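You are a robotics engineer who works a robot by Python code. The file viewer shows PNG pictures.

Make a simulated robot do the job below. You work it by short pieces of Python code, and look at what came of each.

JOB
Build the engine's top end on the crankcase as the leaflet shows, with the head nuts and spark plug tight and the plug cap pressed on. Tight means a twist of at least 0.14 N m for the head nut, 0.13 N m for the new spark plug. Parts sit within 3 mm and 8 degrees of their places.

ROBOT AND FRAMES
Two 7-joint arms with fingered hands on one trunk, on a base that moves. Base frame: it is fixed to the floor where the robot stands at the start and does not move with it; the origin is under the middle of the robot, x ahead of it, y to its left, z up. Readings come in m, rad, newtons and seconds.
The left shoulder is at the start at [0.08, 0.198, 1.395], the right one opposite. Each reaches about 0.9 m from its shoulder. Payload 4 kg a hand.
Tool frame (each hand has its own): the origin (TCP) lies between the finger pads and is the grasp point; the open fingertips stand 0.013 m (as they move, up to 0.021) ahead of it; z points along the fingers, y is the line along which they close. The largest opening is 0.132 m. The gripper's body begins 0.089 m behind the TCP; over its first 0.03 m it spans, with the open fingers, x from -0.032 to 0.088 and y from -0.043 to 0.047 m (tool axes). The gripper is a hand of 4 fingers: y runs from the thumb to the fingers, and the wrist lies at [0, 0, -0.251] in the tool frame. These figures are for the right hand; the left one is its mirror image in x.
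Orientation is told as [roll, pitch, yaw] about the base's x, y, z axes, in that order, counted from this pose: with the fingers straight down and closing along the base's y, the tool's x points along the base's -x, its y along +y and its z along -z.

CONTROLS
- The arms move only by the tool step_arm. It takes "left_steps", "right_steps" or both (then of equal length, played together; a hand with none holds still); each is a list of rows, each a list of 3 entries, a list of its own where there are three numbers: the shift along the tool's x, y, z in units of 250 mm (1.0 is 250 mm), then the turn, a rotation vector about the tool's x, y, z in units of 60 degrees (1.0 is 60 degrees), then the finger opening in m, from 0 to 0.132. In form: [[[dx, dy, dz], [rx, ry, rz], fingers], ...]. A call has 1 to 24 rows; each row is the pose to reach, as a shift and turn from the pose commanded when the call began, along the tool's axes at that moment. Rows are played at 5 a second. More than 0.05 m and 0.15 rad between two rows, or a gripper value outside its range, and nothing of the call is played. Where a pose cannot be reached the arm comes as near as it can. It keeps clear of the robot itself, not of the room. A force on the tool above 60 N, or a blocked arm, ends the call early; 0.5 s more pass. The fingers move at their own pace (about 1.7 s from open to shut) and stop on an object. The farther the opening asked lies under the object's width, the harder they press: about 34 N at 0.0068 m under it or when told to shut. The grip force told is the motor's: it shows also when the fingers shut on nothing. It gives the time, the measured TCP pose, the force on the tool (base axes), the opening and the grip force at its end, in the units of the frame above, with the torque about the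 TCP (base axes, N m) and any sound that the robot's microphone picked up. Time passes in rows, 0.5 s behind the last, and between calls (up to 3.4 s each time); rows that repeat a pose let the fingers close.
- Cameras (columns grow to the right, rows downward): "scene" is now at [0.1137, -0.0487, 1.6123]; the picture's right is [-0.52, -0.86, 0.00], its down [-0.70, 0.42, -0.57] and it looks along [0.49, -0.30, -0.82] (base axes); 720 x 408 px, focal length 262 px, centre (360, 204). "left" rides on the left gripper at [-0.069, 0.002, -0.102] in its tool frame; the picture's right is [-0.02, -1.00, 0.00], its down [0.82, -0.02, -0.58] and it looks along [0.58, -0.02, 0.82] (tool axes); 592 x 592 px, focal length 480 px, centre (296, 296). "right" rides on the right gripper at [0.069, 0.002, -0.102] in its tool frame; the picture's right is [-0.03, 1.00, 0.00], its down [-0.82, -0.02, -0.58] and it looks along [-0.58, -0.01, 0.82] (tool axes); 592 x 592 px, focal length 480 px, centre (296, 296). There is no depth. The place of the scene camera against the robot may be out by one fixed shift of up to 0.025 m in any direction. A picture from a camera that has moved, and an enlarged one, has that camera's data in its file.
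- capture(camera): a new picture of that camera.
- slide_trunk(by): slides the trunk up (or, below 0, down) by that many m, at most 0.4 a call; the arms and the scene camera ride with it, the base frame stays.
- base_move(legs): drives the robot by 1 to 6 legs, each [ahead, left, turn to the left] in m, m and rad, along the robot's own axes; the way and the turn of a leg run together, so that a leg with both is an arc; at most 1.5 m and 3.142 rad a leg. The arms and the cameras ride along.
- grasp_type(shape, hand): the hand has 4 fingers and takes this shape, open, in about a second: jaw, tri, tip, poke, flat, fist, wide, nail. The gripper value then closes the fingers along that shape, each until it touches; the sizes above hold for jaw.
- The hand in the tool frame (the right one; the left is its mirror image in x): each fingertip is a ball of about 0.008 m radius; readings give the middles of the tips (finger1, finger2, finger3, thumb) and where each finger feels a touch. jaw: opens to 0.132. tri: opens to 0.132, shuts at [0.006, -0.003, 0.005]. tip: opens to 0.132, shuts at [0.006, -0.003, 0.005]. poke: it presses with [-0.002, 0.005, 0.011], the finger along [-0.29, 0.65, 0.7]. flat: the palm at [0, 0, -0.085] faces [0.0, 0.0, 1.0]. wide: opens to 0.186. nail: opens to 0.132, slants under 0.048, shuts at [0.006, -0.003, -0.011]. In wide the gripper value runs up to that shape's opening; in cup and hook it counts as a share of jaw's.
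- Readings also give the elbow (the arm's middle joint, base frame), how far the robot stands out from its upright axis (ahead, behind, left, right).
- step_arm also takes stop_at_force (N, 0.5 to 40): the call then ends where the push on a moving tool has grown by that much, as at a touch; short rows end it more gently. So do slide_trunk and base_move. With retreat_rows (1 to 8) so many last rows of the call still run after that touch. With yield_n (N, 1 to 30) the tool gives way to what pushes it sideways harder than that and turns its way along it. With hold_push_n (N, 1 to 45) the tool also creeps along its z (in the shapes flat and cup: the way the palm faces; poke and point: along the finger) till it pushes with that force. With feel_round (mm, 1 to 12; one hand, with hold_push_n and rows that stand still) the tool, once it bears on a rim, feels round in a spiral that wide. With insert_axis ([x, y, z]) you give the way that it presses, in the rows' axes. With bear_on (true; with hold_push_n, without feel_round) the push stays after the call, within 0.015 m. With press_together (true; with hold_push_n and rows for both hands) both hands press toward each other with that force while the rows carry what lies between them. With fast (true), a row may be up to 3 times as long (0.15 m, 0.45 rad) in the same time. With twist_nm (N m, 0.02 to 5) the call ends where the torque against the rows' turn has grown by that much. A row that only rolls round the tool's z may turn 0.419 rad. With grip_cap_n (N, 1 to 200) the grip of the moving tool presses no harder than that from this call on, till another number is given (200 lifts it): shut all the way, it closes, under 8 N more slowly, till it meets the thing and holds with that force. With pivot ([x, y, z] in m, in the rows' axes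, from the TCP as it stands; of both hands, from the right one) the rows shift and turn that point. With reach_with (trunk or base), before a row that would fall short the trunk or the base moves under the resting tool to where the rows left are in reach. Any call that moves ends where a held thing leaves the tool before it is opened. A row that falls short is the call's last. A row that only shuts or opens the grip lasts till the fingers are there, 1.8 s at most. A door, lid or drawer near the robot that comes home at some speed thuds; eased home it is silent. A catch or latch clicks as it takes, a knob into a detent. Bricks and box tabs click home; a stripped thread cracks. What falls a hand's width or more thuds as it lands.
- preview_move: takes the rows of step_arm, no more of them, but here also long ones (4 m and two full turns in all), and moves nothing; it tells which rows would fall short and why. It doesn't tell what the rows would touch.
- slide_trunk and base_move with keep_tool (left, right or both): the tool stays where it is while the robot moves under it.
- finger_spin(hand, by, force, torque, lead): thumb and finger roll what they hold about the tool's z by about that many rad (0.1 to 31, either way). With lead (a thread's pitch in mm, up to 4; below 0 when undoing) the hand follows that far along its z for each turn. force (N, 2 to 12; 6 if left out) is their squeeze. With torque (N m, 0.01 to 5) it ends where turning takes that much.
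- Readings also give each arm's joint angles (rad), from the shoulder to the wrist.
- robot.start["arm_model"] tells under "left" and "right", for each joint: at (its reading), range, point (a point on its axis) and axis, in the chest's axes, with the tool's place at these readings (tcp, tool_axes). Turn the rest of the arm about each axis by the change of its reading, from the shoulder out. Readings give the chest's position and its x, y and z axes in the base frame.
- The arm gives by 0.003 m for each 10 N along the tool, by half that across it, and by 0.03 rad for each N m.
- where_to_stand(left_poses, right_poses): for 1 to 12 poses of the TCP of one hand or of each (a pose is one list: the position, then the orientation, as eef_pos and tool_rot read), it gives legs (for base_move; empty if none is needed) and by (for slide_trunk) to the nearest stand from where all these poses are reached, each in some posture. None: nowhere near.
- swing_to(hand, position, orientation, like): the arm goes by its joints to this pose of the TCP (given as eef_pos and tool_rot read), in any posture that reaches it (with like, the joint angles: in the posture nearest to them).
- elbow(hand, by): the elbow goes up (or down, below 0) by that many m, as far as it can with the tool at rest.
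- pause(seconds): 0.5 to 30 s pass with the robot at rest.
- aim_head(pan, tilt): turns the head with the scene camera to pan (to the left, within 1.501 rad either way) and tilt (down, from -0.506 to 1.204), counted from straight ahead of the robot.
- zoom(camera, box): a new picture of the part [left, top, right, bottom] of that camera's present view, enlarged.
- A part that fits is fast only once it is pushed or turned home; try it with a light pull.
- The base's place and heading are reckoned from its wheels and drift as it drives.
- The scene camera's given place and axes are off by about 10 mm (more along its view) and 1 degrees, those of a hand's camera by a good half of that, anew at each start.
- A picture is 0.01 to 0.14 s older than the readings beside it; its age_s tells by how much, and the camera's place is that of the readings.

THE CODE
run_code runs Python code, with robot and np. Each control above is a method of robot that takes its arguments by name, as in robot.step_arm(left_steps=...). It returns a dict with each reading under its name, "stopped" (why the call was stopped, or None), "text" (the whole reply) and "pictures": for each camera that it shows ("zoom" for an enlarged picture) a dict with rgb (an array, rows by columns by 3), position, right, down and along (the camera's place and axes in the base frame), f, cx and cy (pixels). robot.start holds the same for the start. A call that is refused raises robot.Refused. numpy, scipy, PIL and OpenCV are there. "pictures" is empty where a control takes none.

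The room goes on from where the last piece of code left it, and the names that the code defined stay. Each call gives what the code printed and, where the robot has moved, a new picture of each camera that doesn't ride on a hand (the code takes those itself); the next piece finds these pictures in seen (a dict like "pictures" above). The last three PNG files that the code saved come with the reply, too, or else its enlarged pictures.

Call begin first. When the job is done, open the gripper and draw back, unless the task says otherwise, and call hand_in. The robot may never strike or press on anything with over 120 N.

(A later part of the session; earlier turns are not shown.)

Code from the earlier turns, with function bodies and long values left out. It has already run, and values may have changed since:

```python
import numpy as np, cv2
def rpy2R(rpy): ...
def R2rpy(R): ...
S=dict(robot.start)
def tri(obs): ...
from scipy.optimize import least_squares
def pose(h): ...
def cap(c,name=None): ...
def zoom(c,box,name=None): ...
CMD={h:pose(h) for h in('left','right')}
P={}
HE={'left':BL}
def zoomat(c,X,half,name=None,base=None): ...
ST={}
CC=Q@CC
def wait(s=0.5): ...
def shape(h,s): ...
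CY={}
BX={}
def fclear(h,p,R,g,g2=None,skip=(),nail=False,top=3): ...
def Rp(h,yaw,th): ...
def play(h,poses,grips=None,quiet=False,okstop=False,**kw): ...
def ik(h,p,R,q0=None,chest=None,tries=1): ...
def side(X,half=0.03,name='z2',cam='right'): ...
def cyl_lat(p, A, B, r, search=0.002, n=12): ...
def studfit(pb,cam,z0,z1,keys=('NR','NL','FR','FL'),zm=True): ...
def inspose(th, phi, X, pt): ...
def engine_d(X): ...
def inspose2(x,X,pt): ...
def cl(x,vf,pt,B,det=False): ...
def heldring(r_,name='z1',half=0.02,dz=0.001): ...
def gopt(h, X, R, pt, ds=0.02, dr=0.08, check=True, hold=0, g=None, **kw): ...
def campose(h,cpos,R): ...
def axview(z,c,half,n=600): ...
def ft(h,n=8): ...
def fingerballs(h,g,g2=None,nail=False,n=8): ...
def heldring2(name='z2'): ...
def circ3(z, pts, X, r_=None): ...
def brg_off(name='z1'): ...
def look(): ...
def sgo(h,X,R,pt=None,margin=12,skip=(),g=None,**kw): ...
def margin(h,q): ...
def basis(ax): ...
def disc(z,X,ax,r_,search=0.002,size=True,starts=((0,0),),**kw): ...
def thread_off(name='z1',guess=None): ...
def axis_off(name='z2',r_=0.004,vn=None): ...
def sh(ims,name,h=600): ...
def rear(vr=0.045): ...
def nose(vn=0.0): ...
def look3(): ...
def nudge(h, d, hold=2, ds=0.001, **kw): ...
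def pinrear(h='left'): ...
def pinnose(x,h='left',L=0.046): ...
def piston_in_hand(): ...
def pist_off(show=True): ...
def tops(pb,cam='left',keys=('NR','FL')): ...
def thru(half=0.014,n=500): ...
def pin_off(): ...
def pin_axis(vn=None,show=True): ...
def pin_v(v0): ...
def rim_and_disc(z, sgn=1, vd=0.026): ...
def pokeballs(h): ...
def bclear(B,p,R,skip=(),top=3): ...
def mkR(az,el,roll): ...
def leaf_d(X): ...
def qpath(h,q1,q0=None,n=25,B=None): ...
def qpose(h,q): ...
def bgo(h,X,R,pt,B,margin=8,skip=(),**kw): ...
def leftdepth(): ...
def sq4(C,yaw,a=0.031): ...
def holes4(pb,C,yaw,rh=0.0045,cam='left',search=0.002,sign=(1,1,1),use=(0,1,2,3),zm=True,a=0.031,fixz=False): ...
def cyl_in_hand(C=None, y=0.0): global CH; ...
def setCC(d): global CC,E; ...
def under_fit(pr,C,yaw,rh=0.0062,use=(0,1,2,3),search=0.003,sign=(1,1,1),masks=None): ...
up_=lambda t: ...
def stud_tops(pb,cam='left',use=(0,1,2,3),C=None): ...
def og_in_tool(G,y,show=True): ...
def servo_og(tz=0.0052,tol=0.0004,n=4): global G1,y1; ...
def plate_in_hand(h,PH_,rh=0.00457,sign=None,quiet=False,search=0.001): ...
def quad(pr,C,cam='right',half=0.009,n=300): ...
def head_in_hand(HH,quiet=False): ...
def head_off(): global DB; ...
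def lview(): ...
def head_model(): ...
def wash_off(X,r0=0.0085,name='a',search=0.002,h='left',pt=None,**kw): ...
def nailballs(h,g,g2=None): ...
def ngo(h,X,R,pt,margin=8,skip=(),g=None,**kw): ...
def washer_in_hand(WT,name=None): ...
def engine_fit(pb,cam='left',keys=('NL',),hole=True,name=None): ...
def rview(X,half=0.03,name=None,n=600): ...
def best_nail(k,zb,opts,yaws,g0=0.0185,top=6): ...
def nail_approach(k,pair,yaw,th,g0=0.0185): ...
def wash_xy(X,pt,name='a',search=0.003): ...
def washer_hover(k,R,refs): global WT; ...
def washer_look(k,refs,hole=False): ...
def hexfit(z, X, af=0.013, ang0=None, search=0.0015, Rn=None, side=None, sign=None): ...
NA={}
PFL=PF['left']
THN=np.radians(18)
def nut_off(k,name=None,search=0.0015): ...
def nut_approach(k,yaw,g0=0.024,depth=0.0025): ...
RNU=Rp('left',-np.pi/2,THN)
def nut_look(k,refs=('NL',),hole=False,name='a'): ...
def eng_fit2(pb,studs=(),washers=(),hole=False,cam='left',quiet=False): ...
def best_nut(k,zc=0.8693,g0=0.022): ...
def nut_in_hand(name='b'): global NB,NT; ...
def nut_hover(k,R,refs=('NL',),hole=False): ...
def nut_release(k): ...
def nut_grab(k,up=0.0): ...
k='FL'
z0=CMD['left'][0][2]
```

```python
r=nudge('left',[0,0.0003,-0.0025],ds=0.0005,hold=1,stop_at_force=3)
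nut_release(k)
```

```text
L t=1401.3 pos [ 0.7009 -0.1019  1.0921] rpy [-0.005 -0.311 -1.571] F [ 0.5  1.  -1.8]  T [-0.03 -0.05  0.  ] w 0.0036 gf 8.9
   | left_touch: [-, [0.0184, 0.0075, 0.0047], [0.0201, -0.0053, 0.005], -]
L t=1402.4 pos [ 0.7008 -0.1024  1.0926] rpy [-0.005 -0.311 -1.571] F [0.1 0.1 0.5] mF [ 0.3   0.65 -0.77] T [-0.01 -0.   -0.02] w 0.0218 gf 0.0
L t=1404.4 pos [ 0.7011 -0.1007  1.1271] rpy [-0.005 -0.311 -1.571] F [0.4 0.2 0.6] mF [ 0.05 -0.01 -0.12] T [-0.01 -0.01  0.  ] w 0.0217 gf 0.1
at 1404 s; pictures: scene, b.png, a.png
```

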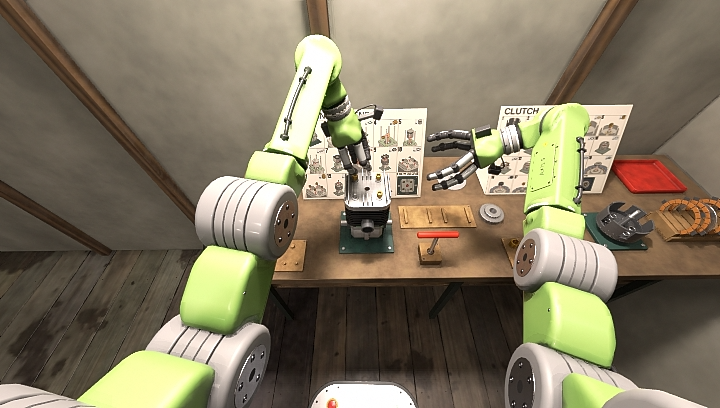

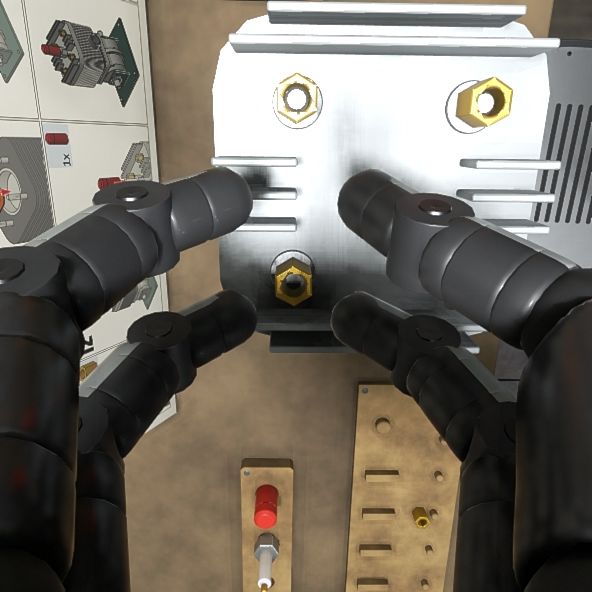

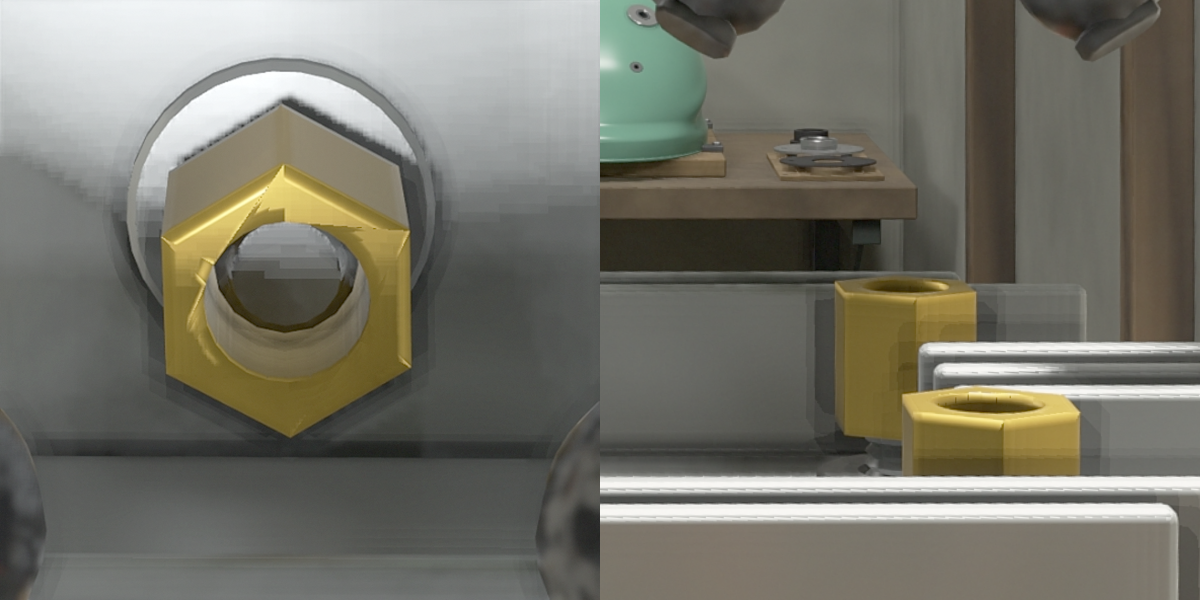

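```python
k='n2'; P[k]=np.array([0.5703,0.2155,0.871])
def best_nut(k,zc=0.8693,g0=0.022,lim=(-3.4,-0.3)):
    out=[]
    for j in (0,1,2,3):
        for dv in (-14,-10,-7,0,7,10,14):
            yaw=NA[k]-np.pi/2-np.pi/3*j+np.radians(dv)
            if not lim[0]<yaw<lim[1]: continue
            R=Rp('left',yaw,THN); p=np.array([*P[k][:2],zc])-R@PFL
            c=min(fclear('left',p,R,g,g2,skip=(k,'board'),top=1)[0] for g,g2 in((g0,g0),(0.013,0.013),(0.009,0.0)))
            out.append((c,round(np.degrees(yaw)),dv))
    return sorted(out,reverse=True)[:8]
print(best_nut(k))
sgo('left',np.array([0.64,0.07,1.125]),RNU,PFL,margin=10)
sgo('left',np.array([0.59,0.19,1.0]),RNU,PFL,margin=10)
```

```text
[((8.5, 'peg2'), -175, 10), ((8.1, 'peg2'), -178, 7), ((7.9, 'peg2'), -171, 14), ((6.9, 'peg2'), -185, 0), ((5.7, 'peg2'), -192, -7), ((2.3, 'peg2'), -139, -14), ((1.5, 'peg2'), -135, -10), ((0.9, 'peg2'), -132, -7)]
L t=1406.2 pos [0.6364 0.0552 1.1343] rpy [ 0.004 -0.318 -1.568] F [0.8 0.2 0.2]  T [-0.01  0.01 -0.05] w 0.0218 gf 0.1
L t=1408.6 pos [0.5921 0.1731 1.0111] rpy [-0.001 -0.313 -1.573] F [-0.3 -1.   0.5]  T [-0.   -0.04 -0.05] w 0.0218 gf 0.1
at 1409 s; pictures: scene
```

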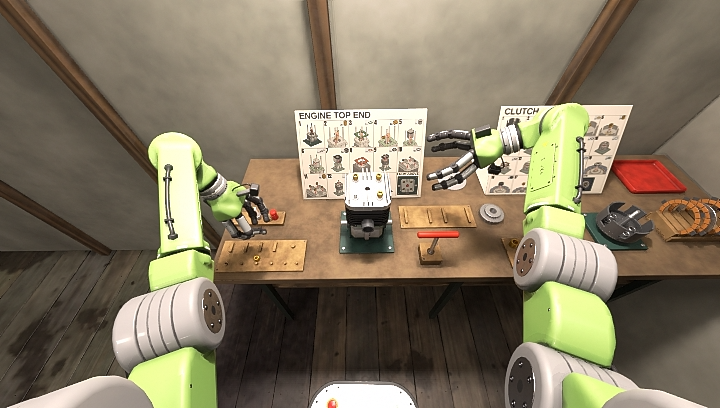

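```python
R,d=nut_approach(k,np.radians(-181),g0=0.023,depth=0.0017)
```

```text
L t=1411.9 pos [0.5544 0.2147 0.9408] rpy [ 0.    -0.321  3.124] F [-1.   0.5  0.5]  T [-0.06 -0.    0.01] w 0.0235 gf 0.0
L t=1413.5 pos [0.5552 0.2153 0.9025] rpy [-0.002 -0.312  3.125] F [-0.1 -0.2 -0.3] mF [-0.21 -0.18  0.08] T [ 0.    0.   -0.02] w 0.0235 gf 0.1
n2 [0.5708 0.2155 0.871 ] ang 24.8 sc 49 off [  0.26   0.12 -21.19]
n2 [0.5708 0.2164 0.871 ] ang 24.8 sc 54 off [-0.84  0.31 -9.28]
L t=1416.3 pos [0.5556 0.2165 0.8796] rpy [-0.002 -0.312  3.125] F [-0.1  0.2  0.2] mF [-0.45  0.06 -0.26] T [0.02 0.03 0.01] w 0.0235 gf 0.0
n2 [0.5708 0.2159 0.871 ] ang 25.0 sc 47 off [-0.32 -0.68  1.44]
at 1416 s; pictures: scene, a.png, b.png
```

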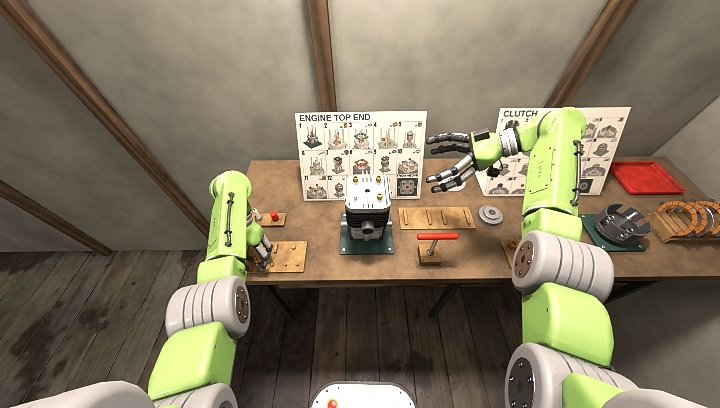

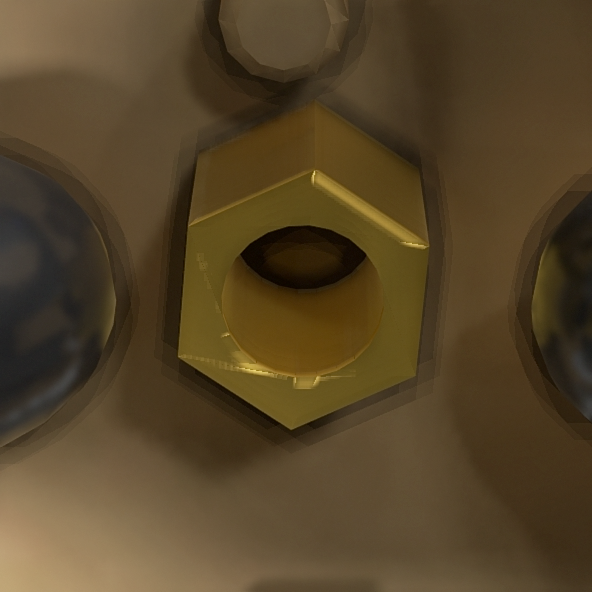

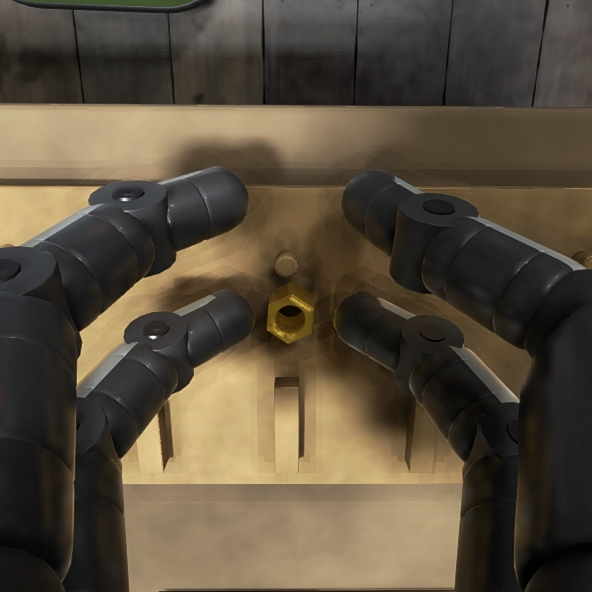

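```python
nudge('left',[0,-0.0006,-0.0002],hold=1,quiet=True)
nut_grab(k)
k='NL'; d=nut_hover(k,RNU,())
```

```text
L t=1418.5 pos [0.553  0.2159 0.8788] rpy [-0.002 -0.312  3.125] F [-0.4  0.1 -0.1] mF [ 0.02 -0.08  0.04] T [-0.01 -0.    0.  ] w 0.001 gf 8.7
   | left_touch: [-, [0.0189, 0.0059, 0.004], [0.0176, -0.0066, 0.004], -]
L t=1420.1 pos [0.5554 0.2152 0.9101] rpy [-0.002 -0.312  3.125] F [-0.3 -0.4  0.4] mF [-0.4  -0.33 -0.36] T [-0.04 -0.01 -0.02] w 0.001 gf 8.7
   | left_touch: [-, [0.0192, 0.0063, 0.0038], [0.0181, -0.007, 0.0043], -]
in tool [18.17 -0.57  2.32] twist -6 sc 40
L t=1423.8 pos [0.6103 0.1556 1.0013] rpy [ 0.003 -0.318 -1.572] F [-0.1 -0.4 -0.2]  T [ 0.04 -0.02  0.  ] w 0.001 gf 9.0
   | left_touch: [-, [0.0189, 0.0053, 0.0036], [0.0179, -0.0067, 0.0044], -]
L t=1425.4 pos [0.6306 0.1124 1.0508] rpy [ 0.003 -0.316 -1.573] F [-0.8 -0.1  0.3]  T [ 0.01 -0.03  0.  ] w 0.001 gf 8.2
   | left_touch: [-, [0.0187, 0.0055, 0.0042], [0.0177, -0.0065, 0.0042], -]
L t=1426.7 pos [0.6395 0.0553 1.1375] rpy [-0.003 -0.313 -1.569] F [-0.   0.2  0.1]  T [-0.01  0.01  0.02] w 0.001 gf 9.1
   | left_touch: [-, [0.0188, 0.0054, 0.0036], [0.0183, -0.0069, 0.0038], -]
L t=1429.2 pos [ 0.6393 -0.1015  1.1337] rpy [-0.004 -0.314 -1.57 ] F [ 0.1 -0.5  0.3]  T [ 0.    0.   -0.01] w 0.001 gf 8.7
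   | left_touch: [-, [0.0198, 0.0059, 0.0039], [0.0176, -0.0069, 0.0037], -]
L t=1430.4 pos [ 0.6391 -0.103   1.112 ] rpy [ 0.003 -0.312 -1.572] F [-0.2  0.9 -0.6] mF [-0.16  0.22 -0.07] T [-0.03  0.04  0.02] w 0.001 gf 8.8
   | left_touch: [-, [0.0186, 0.0058, 0.0034], [0.0182, -0.0077, 0.0037], -]
in tool [18.32 -0.64  2.27] twist -3 sc 38
engine off [ 1.4   0.43 -0.  ] res 0.00 [('wNL', 0.005)] [array([1.4 , 0.43])]
to go [  0.99   1.49 -12.69]
L t=1432.0 pos [ 0.6397 -0.1002  1.1054] rpy [ 0.004 -0.315 -1.572] F [-0.4  0.   0. ] mF [ 0.23 -0.38 -0.14] T [ 0.   -0.01  0.  ] w 0.001 gf 8.7
   | left_touch: [-, [0.0192, 0.0059, 0.0042], [0.0185, -0.0067, 0.0034], -]
engine off [1.07 1.27 0.  ] res 0.00 [('wNL', 0.01)] [array([1.07, 1.27])]
to go [-0.52 -0.19 -5.75]
at 1432 s; pictures: scene, c.png, b.png, a.png
```

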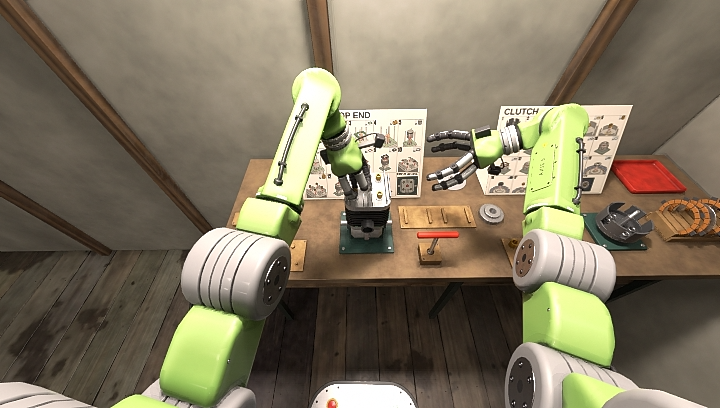

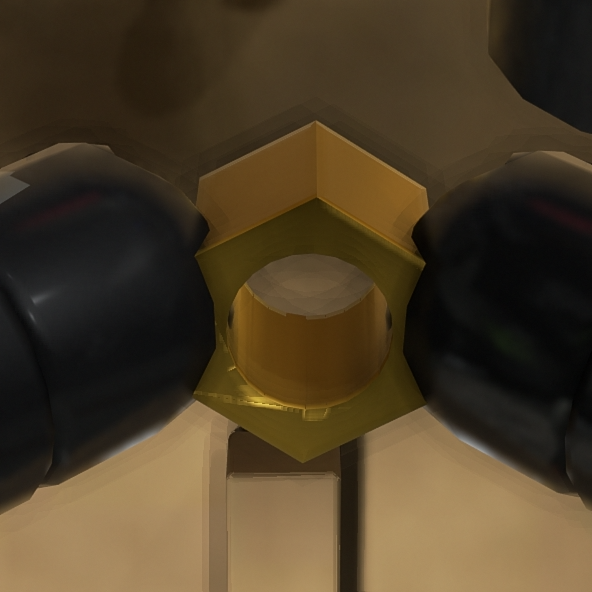

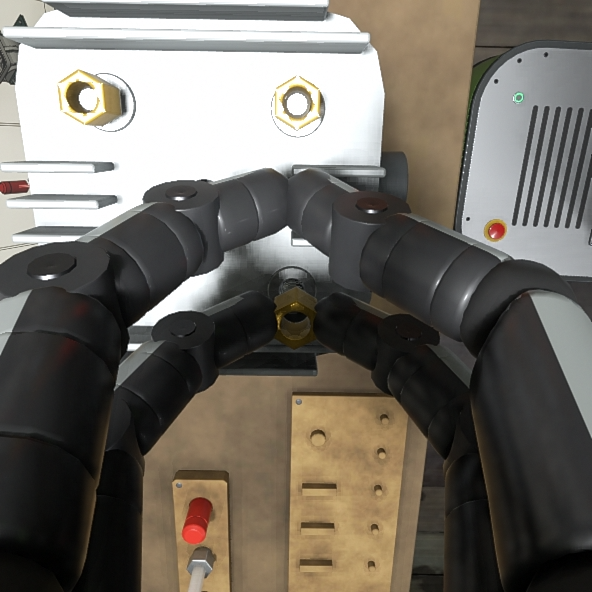

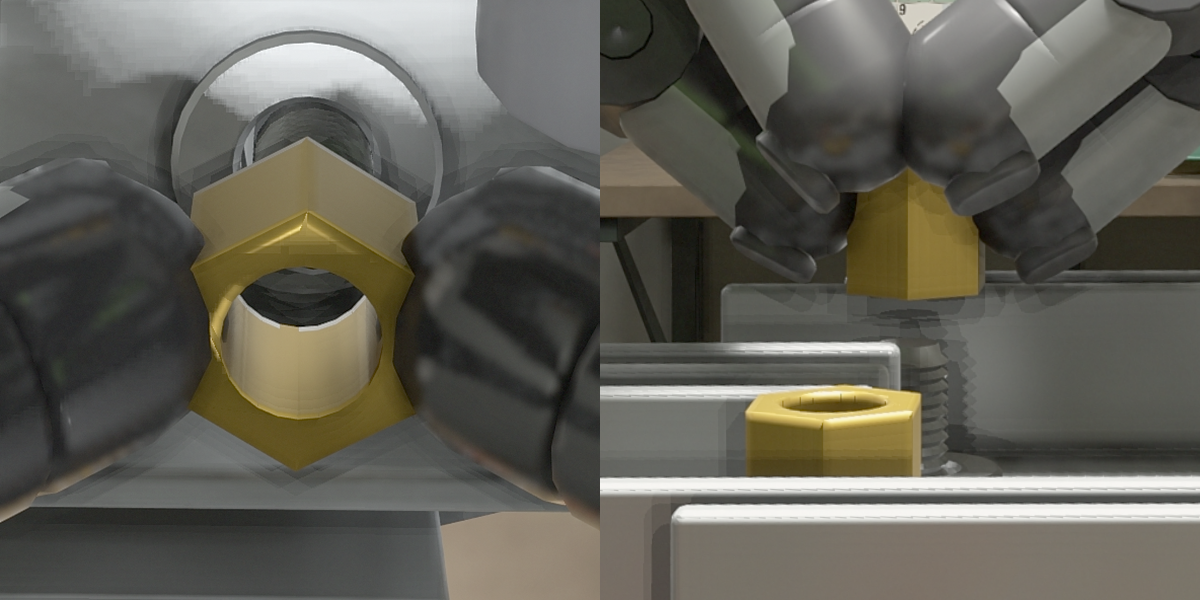

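```python
nudge('left',[-0.0005,-0.0002,0],hold=1,quiet=True)
z0=CMD['left'][0][2]
r=nudge('left',[0,0,-0.012],ds=0.0006,hold=1,stop_at_force=3)
print('went',(CMD['left'][0][2]-z0)*1e3)
d=nut_look(k,())
```

```text
L t=1436.9 pos [ 0.6381 -0.1006  1.0923] rpy [ 0.004 -0.315 -1.572] F [ 0.  -0.2  0.7]  T [-0.05 -0.01  0.03] w 0.001 gf 9.1
   | left_touch: [-, [0.018, 0.0064, 0.0035], [0.0186, -0.0059, 0.0049], -]
went -12.00000000000001
engine off [ 0.37  1.04 -0.  ] res 0.00 [('wNL', 0.006)] [array([0.37, 1.04])]
to go [ 0.37 -0.09  7.09]
at 1437 s; pictures: scene, a.png
```

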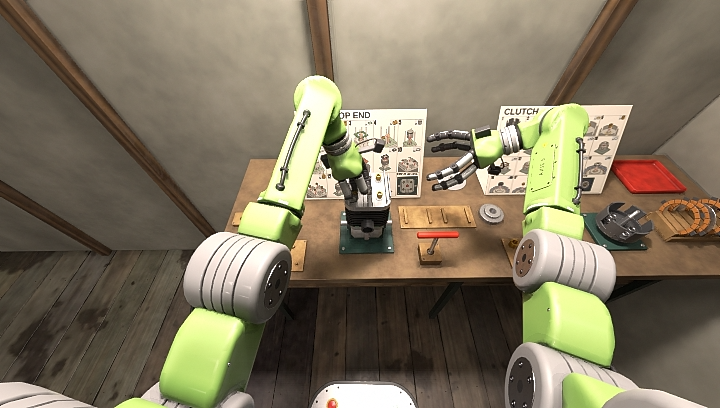

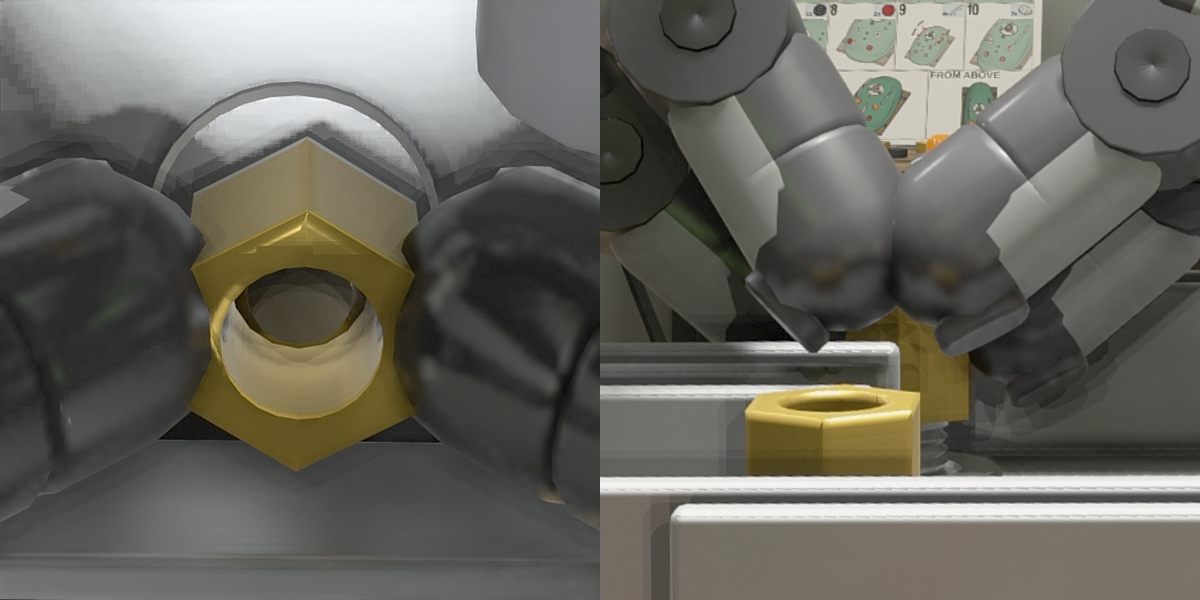

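```python
r=nudge('left',[0,0,-0.0008],ds=0.0005,hold=1,stop_at_force=3,quiet=True)
nut_release(k)
play('left',[CMD['left']]*3,0.11,quiet=True)
sgo('left',np.array([CC[0],CC[1]-0.0,1.125]),RNU,PFL,margin=10,hold=2)
pb=cap('left','b')
NUTA={}
for k in ST:
    X=np.array([*ST[k][:2],1.0828]); z=zoomat('left',X,0.016,None,pb); c,a,s=hexfit(z,X,search=0.0021); NUTA[k]=a; print(k,((c-X)*1e3).round(2),'%.1f'%np.degrees(a),'%.0f'%s)
```

```text
L t=1438.9 pos [ 0.6401 -0.1005  1.091 ] rpy [ 0.004 -0.313 -1.572] F [ 0.4 -0.9 -0.8] mF [-0.23 -0.3  -0.8 ] T [-0.01 -0.   -0.04] w 0.0202 gf 0.0
L t=1440.9 pos [ 0.6389 -0.1018  1.1258] rpy [ 0.004 -0.314 -1.573] F [-0.3  0.1  0.1] mF [0.26 0.26 0.39] T [0.01 0.01 0.  ] w 0.0206 gf 0.1
L t=1444.2 pos [ 0.6691 -0.1316  1.1366] rpy [ 0.    -0.313 -1.566] F [0.8 0.7 0.5] mF [ 0.47 -0.13 -0.27] T [ 0.03  0.02 -0.01] w 0.1088 gf 0.1
NR [ 0.87 -0.01  0.  ] 0.1 65
NL [1.49 0.39 0.  ] 58.2 42
FR [ 1.79 -0.17  0.  ] 59.2 71
FL [1.86 0.23 0.  ] 1.8 54
at 1444 s; pictures: scene, a.png, b.png
```

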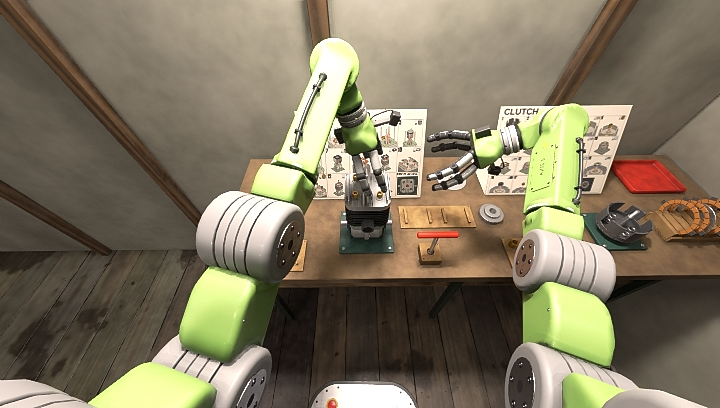

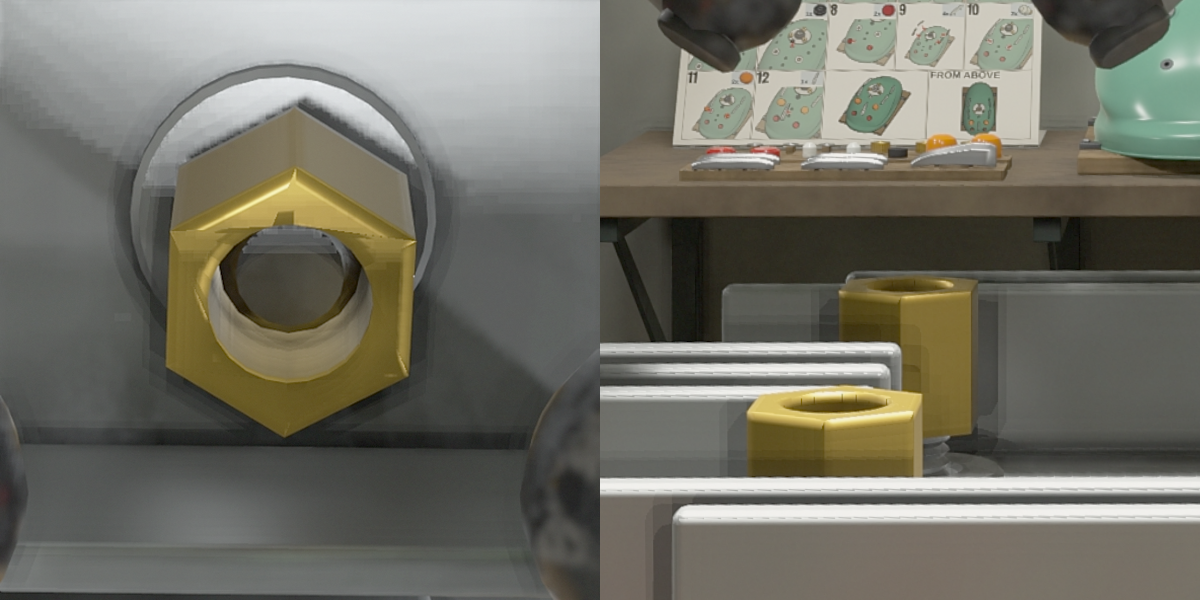

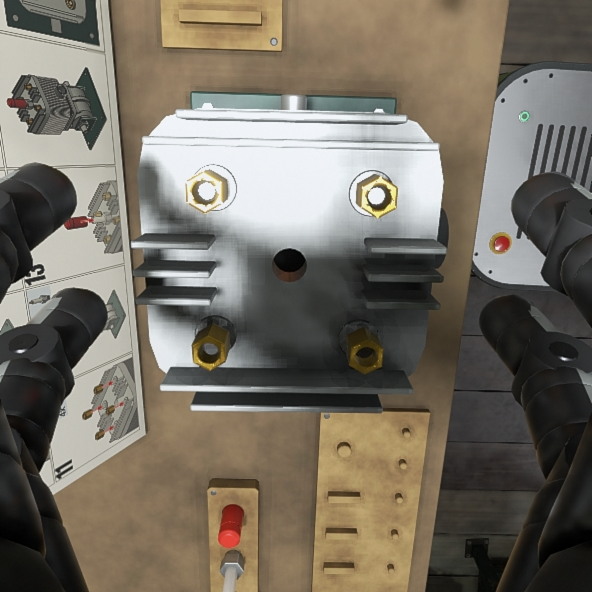

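```python
sgo('left',np.array([0.62,0.17,1.13]),RNU,PFL,margin=10)
print(S.keys()); print(S.get('right_joints',None), S.get('left_joints',None))
z1=zoom('scene',[405,222,475,272],'c')
```

```text
L t=1446.7 pos [0.6201 0.1558 1.1389] rpy [ 0.001 -0.314 -1.572] F [-0.   0.2 -0.2]  T [-0.    0.01  0.  ] w 0.1088 gf 0.1
dict_keys(['stopped', 'text', 'time', 'left_eef_pos', 'left_tool_rot', 'left_force', 'left_wrist_torque', 'left_gripper_width', 'left_grip_force', 'left_shape', 'left_fingertips', 'left_joint angles', 'left_elbow', 'right_eef_pos', 'right_tool_rot', 'right_force', 'right_wrist_torque', 'right_gripper_width', 'right_grip_force', 'right_shape', 'right_fingertips', 'right_joint angles', 'right_elbow', 'trunk travel left (down, up)', 'robot x, y, heading', 'stands out', 'chest position', 'chest axes', 'head pan, tilt', 'pictures', 'arm_model', "right joints allow a turn about the tool's z of", 'stops so far', 'stopped in row 2 (right hand)', "left joints allow a turn about the tool's z of", 'left_mean force', 'right_mean force', 'stopped in row 2 (left hand)', 'left_touch', 'stopped in row 4 (left hand)', 'right_touch', 'stopped in row 5 (left hand)', 'stopped in row 9 (left hand)', 'stopped in row 6 (left hand)', 'stopped in row 8 (left hand)', 'stopped in row 7 (left hand)', 'stopped in row 1 (right hand)', 'stopped in row 10 (right hand)', 'stopped in row 14 (left hand)', 'stopped in row 3 (left hand)'])
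None None
at 1447 s; pictures: scene, c.png
```

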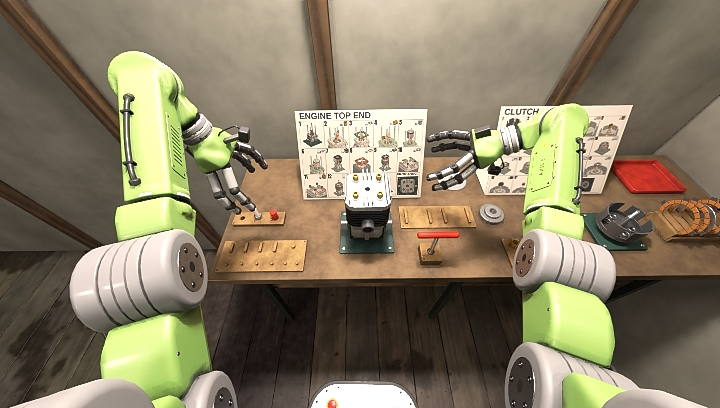

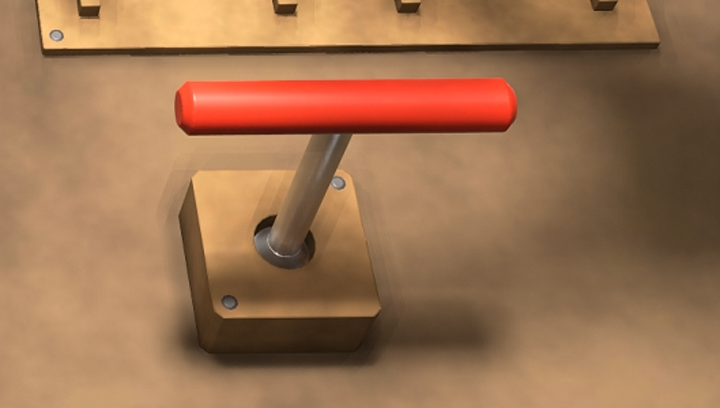

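```python
RD=lambda yaw: rpy2R([0,0,np.radians(yaw)])
ref_nuts={k:rview(ST[k]+[0,0,0.005]) for k in ST}
print(S['trunk travel left (down, up)'], S['right_joint angles'])
sgo('right',np.array([0.60,-0.32,1.12]),rpy2R([0,-0.5,np.radians(80)]),margin=10)
sgo('right',np.array([0.58,-0.305,1.06]),RD(45),margin=10,hold=2)
pw1=cap('right','a')
sgo('right',np.array([0.58,-0.305,1.05]),RD(-30),margin=10,hold=2)
pw2=cap('right','b')
print(S["right joints allow a turn about the tool's z of"], S['right_joint angles'])
```

```text
[-0.789, 0.051] [0.346, 0.4, 0.96, 0.459, 1.991, -2.384, -2.126]
R t=1448.3 pos [ 0.6008 -0.3212  1.1207] rpy [ 0.    -0.506  1.394] F [-0.4  0.  -0.5]  T [-0.01  0.04 -0.03] w 0.1202 gf 0.0
R t=1451.0 pos [ 0.5794 -0.3049  1.0597] rpy [-0.006  0.005  0.788] F [ 0.2 -0.8 -0.6] mF [ 0.07  0.08 -0.09] T [ 0.    0.   -0.03] w 0.1202 gf 0.1
R t=1453.9 pos [ 0.5793 -0.3062  1.0478] rpy [ 0.     0.004 -0.524] F [1.3 0.4 0. ] mF [ 0.02 -0.66 -0.33] T [-0.01 -0.01  0.01] w 0.1202 gf 0.1
[2.967, -3.142] [-0.007, -0.241, 1.682, 0.471, 0.963, -2.47, -0.11]
at 1454 s; pictures: scene, a.png, b.png
```

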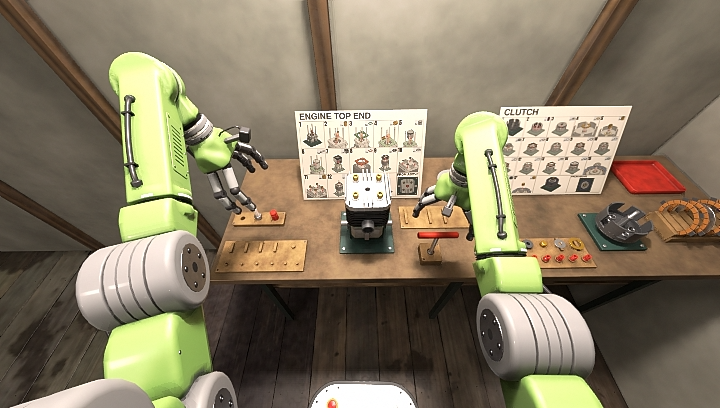

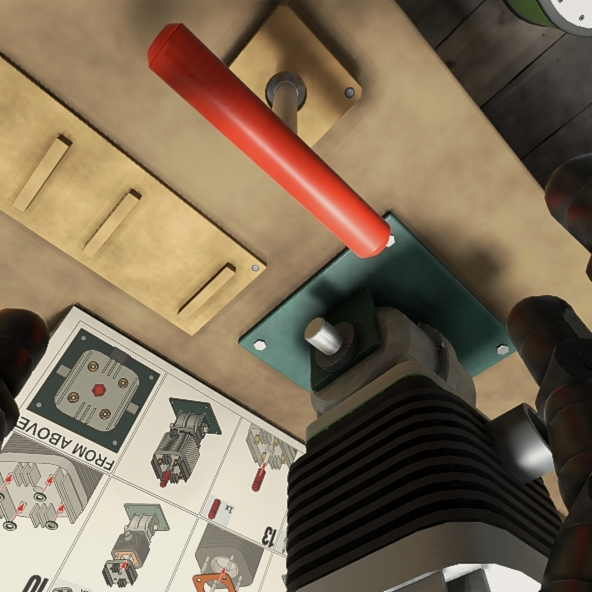

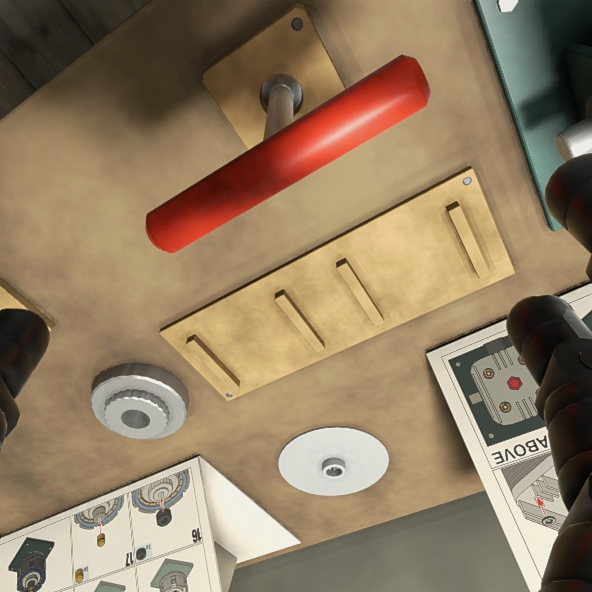

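```python
import cv2
def rays(p,uv):
    uv=np.atleast_2d(uv).astype(float); d=p['along'][None]+((uv[:,0]-p['cx'])/p['f'])[:,None]*p['right'][None]+((uv[:,1]-p['cy'])/p['f'])[:,None]*p['down'][None]
    return d/np.linalg.norm(d,axis=1)[:,None]
def redmask(im):
    im=im.astype(float); return ((im[...,0]>1.9*im[...,1]+5)&(im[...,0]>1.9*im[...,2]+5)).astype(np.uint8)
def redcont(p,X):
    m=redmask(p['rgb']); m=cv2.morphologyEx(m,cv2.MORPH_CLOSE,np.ones((5,5),np.uint8)); cs,_=cv2.findContours(m,cv2.RETR_EXTERNAL,cv2.CHAIN_APPROX_NONE)
    c=max(cs,key=cv2.contourArea)[:,0,:]; return c[::4]+0.0
def cyl_sd(Q,c,a,r,L,ch=0.002):
    q=Q-c; t=np.abs(q@a); rho=np.linalg.norm(q-(q@a)[...,None]*a,axis=-1)
    return np.maximum(np.maximum(rho-r,t-L),((rho-r)+(t-L)+ch)/np.sqrt(2))
def handle_fit(ps_,c0,a0,r0=0.008,L0=0.055,fix=False):
    obs=[(p['position'],rays(p,redcont(p,c0)+0.0)) for p in ps_]; b=basis(a0)
    def un(x):
        a=a0+x[3]*b[0]+x[4]*b[1]; return c0+x[:3],a/np.linalg.norm(a),r0+(0 if fix else x[5]),L0+(0 if fix else x[6])
    def f(x):
        c,a,r,L=un(x); out=[]
        for o,D in obs:
            w=o-c; da=D@a; t=(-(D@w)+da*(w@a))/(1-da**2); s=np.clip((w@a)+t*da,-L,L); t=((c+s[:,None]*a-o)*D).sum(1)
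            T=t[:,None]+np.linspace(-0.012,0.012,49)[None]; out.append(cyl_sd(o+D[:,None,:]*T[...,None],c,a,r,L).min(1))
        return np.concatenate(out+[x[5:]*1e-3])
    so=least_squares(f,np.zeros(7),loss='soft_l1',f_scale=0.0004,x_scale=[1e-3]*3+[0.02]*2+[1e-3]*2); c,a,r,L=un(so.x)
    print('handle',c.round(4),a.round(3),'r %.2f L %.2f res %.2f'%(r*1e3,L*1e3,np.median(np.abs(so.fun))*1e3)); return c,a,r,L
hc,ha,hr,hL=handle_fit([pw1,pw2],np.array([0.577,-0.305,0.975]),np.array([0,1.,0]))
for nm,a,b in (('hole',(286,92),(281,96)),('screw',(350,92),(297,24))):
    try: print(nm,tri([(pw1,a),(pw2,b)]))
    except Exception as e: print(e)
zz=zoomat('right',np.array([0.578,-0.305,0.886]),0.02,'a',pw2)
```

```text
handle [ 0.5784 -0.3057  0.9713] [ 0.003  1.    -0.004] r 8.67 L 55.35 res 0.45
not enough values to unpack (expected 3, got 2)
not enough values to unpack (expected 3, got 2)
at 1454 s; pictures: a.png
```

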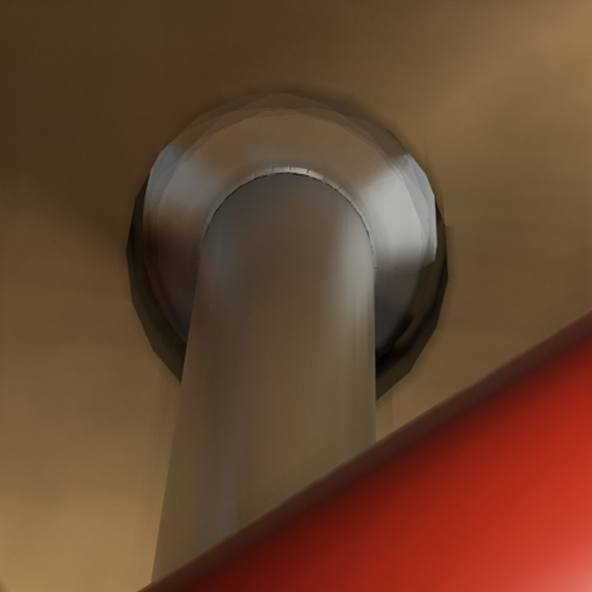

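```python
WH0=hc.copy(); print(tri([(pw1,286,92),(pw2,281,96)]))
shape('right','jaw')
sgo('right',np.array([hc[0],hc[1],1.03]),RD(-90),margin=10,g=0.045,hold=2)
pw3=cap('right')
hc,ha,hr,hL=handle_fit([pw1,pw2,pw3],hc,np.array([0,1.,0]))
gopt('right',np.array([hc[0],hc[1],hc[2]+0.005]),RD(-90),np.zeros(3),ds=0.008,hold=2,stop_at_force=3)
pw4=cap('right','a')
```

```text
(array([ 0.5776, -0.3057,  0.8746]), [0.0004229645327945156, 0.0004229645327947605])
R t=1457.4 pos [ 0.5771 -0.3047  1.0313] rpy [ 0.004 -0.001 -1.57 ] F [ 0.4 -0.5 -0.1] mF [ 0.28 -0.43 -0.01] T [-0.    0.05 -0.01] w 0.0449 gf 0.1
handle [ 0.5769 -0.3056  0.9758] [0.001 1.    0.013] r 8.54 L 53.79 res 0.36
R t=1460.0 pos [ 0.5781 -0.3058  0.9803] rpy [ 0.001  0.006 -1.57 ] F [ 0.3 -0.9 -0.3] mF [-0.11  0.07 -0.08] T [ 0.03  0.01 -0.01] w 0.0453 gf 0.1
at 1460 s; pictures: scene, a.png
```

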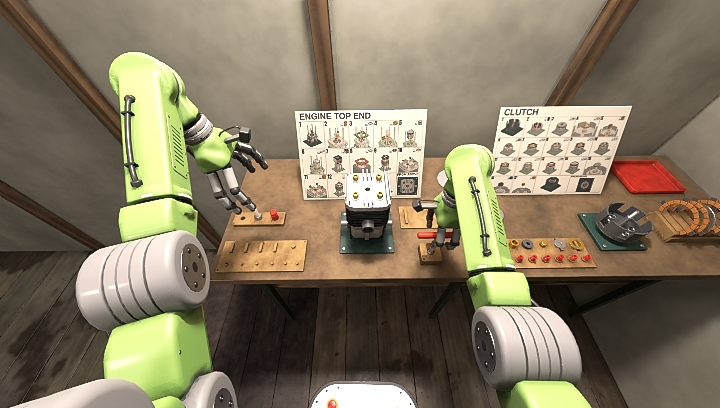

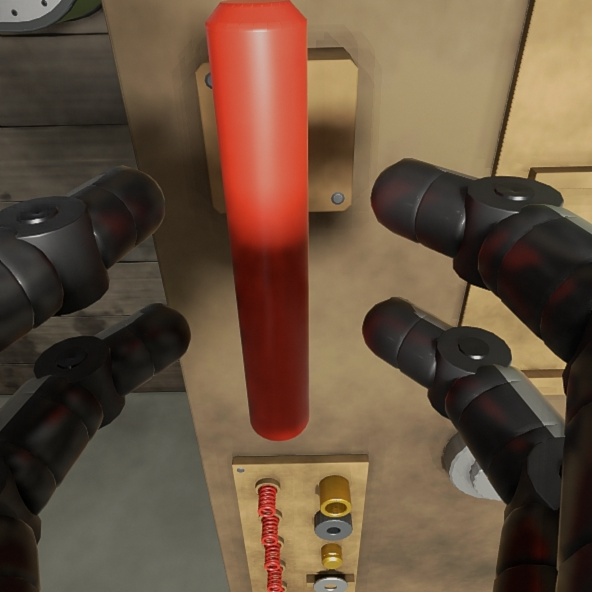

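```python
hc4=handle_fit([pw3,pw4],hc,np.array([0,1.,0]))
play('right',[CMD['right']]*4,0.0,grip_cap_n=4)
for i in range(2): r=wait(0.5); print(S['right_touch'],S['right_gripper_width'])
print(S['right_fingertips'])
pw5=cap('right','a'); z1=zoom('scene',[415,215,475,265],'c')
```

```text
handle [ 0.5771 -0.3065  0.9723] [0.009 1.    0.03 ] r 8.83 L 56.00 res 0.44
R t=1462.0 pos [ 0.5782 -0.3058  0.9805] rpy [ 0.001  0.006 -1.57 ] F [0.2 0.1 0.2] mF [-0.1   0.19  0.18] T [-0.   -0.03  0.01] w 0.0144 gf 4.9
   | right_touch: [[0.0195, 0.0104, 0.0053], [-0.0184, 0.008, 0.0064], [-0.0188, -0.0097, 0.0061], [0.018, -0.0075, 0.0063]]
[[0.0196, 0.0097, 0.0066], [-0.0179, 0.0088, 0.0054], [-0.0185, -0.0104, 0.0056], [0.0182, -0.0081, 0.0063]] 0.0143
[[0.0193, 0.0099, 0.0059], [-0.0182, 0.0088, 0.0067], [-0.0189, -0.0101, 0.0068], [0.0178, -0.0086, 0.0063]] 0.0143
[[0.0183, 0.0161, 0.0053], [-0.0178, 0.0139, 0.0052], [-0.0174, -0.016, 0.0053], [0.0188, -0.0144, 0.005]]
at 1463 s; pictures: scene, a.png, c.png
```

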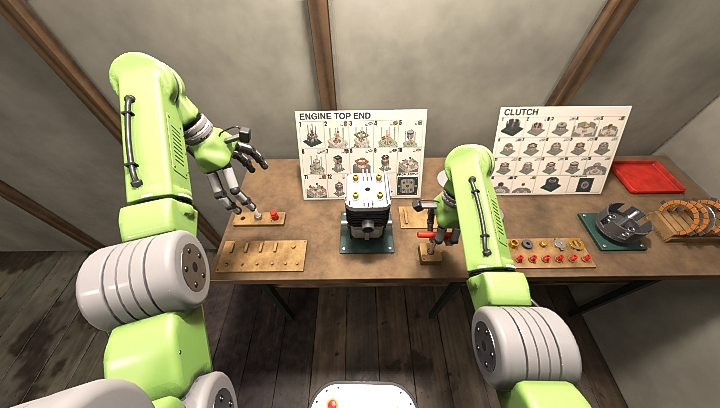

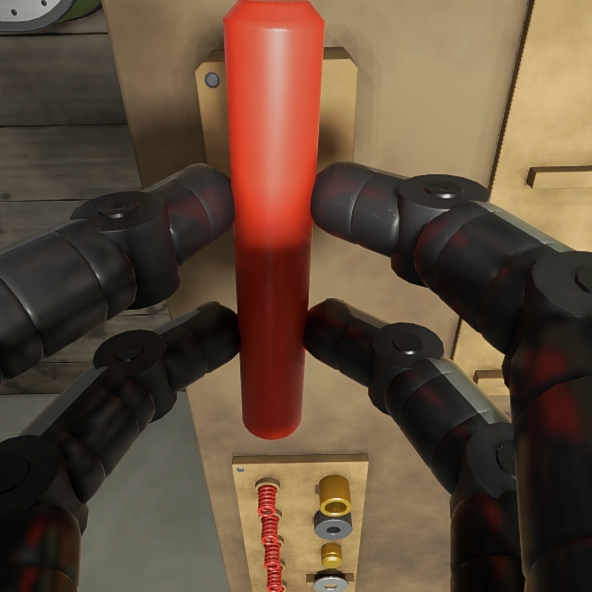

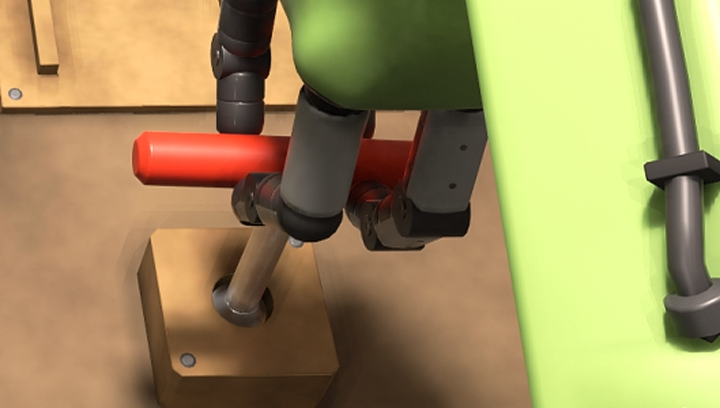

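```python
play('right',[CMD['right']]*2,0.03,quiet=True)
nudge('right',[0,0,-0.0026],hold=2,quiet=True)
play('right',[CMD['right']]*4,0.0,grip_cap_n=28)
for i in range(2): r=wait(0.5); print(S['right_touch'],S['right_gripper_width'])
print(S['right_fingertips'])
WG=(CMD['right'][0].copy(),CMD['right'][1].copy()); print(WG[0], pose('right')[0])
pw5=cap('right','a')
```

```text
R t=1466.9 pos [ 0.5787 -0.3054  0.9781] rpy [-0.002  0.007 -1.572] F [-0.  -0.4 -0.2] mF [-0.12  0.2  -0.02] T [-0.02 -0.01  0.01] w 0.0119 gf 27.9
   | right_touch: [[0.0194, 0.0103, 0.0026], [-0.0181, 0.0078, 0.0043], [-0.0196, -0.0079, 0.0038], [0.018, -0.0068, 0.0041]]
[[0.0192, 0.0098, 0.0038], [-0.0182, 0.0072, 0.0038], [-0.019, -0.0089, 0.0043], [0.018, -0.0073, 0.0029]] 0.0119
[[0.0188, 0.0107, 0.0037], [-0.0178, 0.0082, 0.0042], [-0.0187, -0.008, 0.0044], [0.0177, -0.0065, 0.0031]] 0.0119
[[0.0181, 0.0151, 0.004], [-0.0178, 0.0131, 0.0041], [-0.0185, -0.0133, 0.0052], [0.0187, -0.0111, 0.0042]]
[ 0.5769 -0.3056  0.9782] [ 0.5787 -0.3054  0.9782]
at 1468 s; pictures: scene, a.png
```

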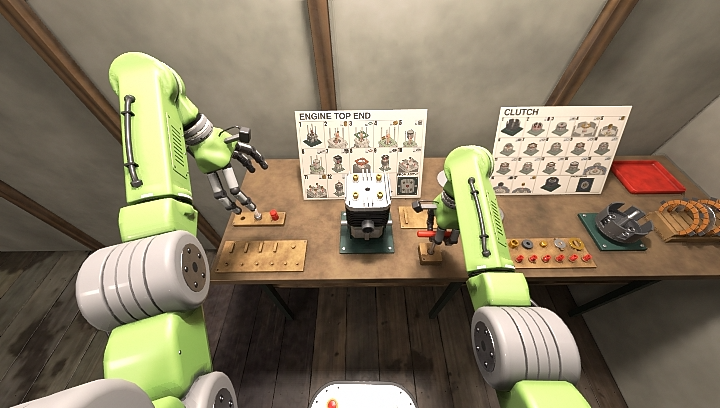

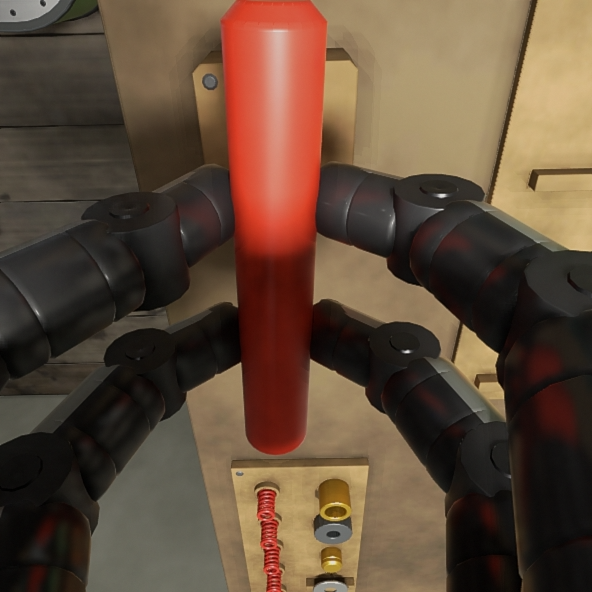

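```python
nudge('right',[0,0,0.045],ds=0.004,hold=1,stop_at_force=6)
BX.pop('wrench',None)
gopt('right',np.array([0.578,-0.305,1.12]),RD(-90),np.zeros(3),ds=0.02,hold=2)
ROBS_L=mkR(-85,30,180); print(R2rpy(ROBS_L))
pL,_=campose('left',[0.655,0.14,1.135],ROBS_L); print(pL)
print(ik('left',pL,ROBS_L), S['left_joint angles'])
for RR in (mkR(-85,30,0),mkR(-85,30,180)):
    print((RR@HE['left']['c']).round(3), ik('left',campose('left',[0.655,0.14,1.135],RR)[0],RR))
z1=zoom('scene',[405,195,475,262],'c')
```

```text
R t=1470.7 pos [ 0.5798 -0.3054  1.0231] rpy [-0.002  0.007 -1.572] F [ 0.4  0.1 -1.5]  T [ 0.03 -0.01  0.  ] w 0.012 gf 27.6
   | right_touch: [[0.0195, 0.01, 0.0029], [-0.0175, 0.0079, 0.0037], [-0.0188, -0.008, 0.0041], [0.0183, -0.0073, 0.0034]]
Traceback (most recent call last):
  File "code331", line 3, in <module>
    gopt('right',np.array([0.578,-0.305,1.12]),RD(-90),np.zeros(3),ds=0.02,hold=2)
    ~~~~^^^^^^^^^^^^^^^^^^^^^^^^^^^^^^^^^^^^^^^^^^^^^^^^^^^^^^^^^^^^^^^^^^^^^^^^^^
  File "code76", line 8, in gopt
    if check: chk(h,ps_)
              ~~~^^^^^^^
  File "code9", line 7, in chk
    if 'fall short' in t: raise Short(t.split('\n')[0])
                          ^^^^^^^^^^^^^^^^^^^^^^^^^^^^^
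Short: right hand would fall short: row 5 (row 5: joint 3, 6 at its end (1 is at the shoulder); short by 0.02 m and 0.0 rad; no clear posture reaches the last pose from here; it does with the base -0.071 m ahead and 0.071 to the left; it does with the tool turned by [0.14, -0.227, 0.0] rad about the base axes; with reach_with the robot looks for a place from which the rows are in reach)
at 1471 s; pictures: scene
```

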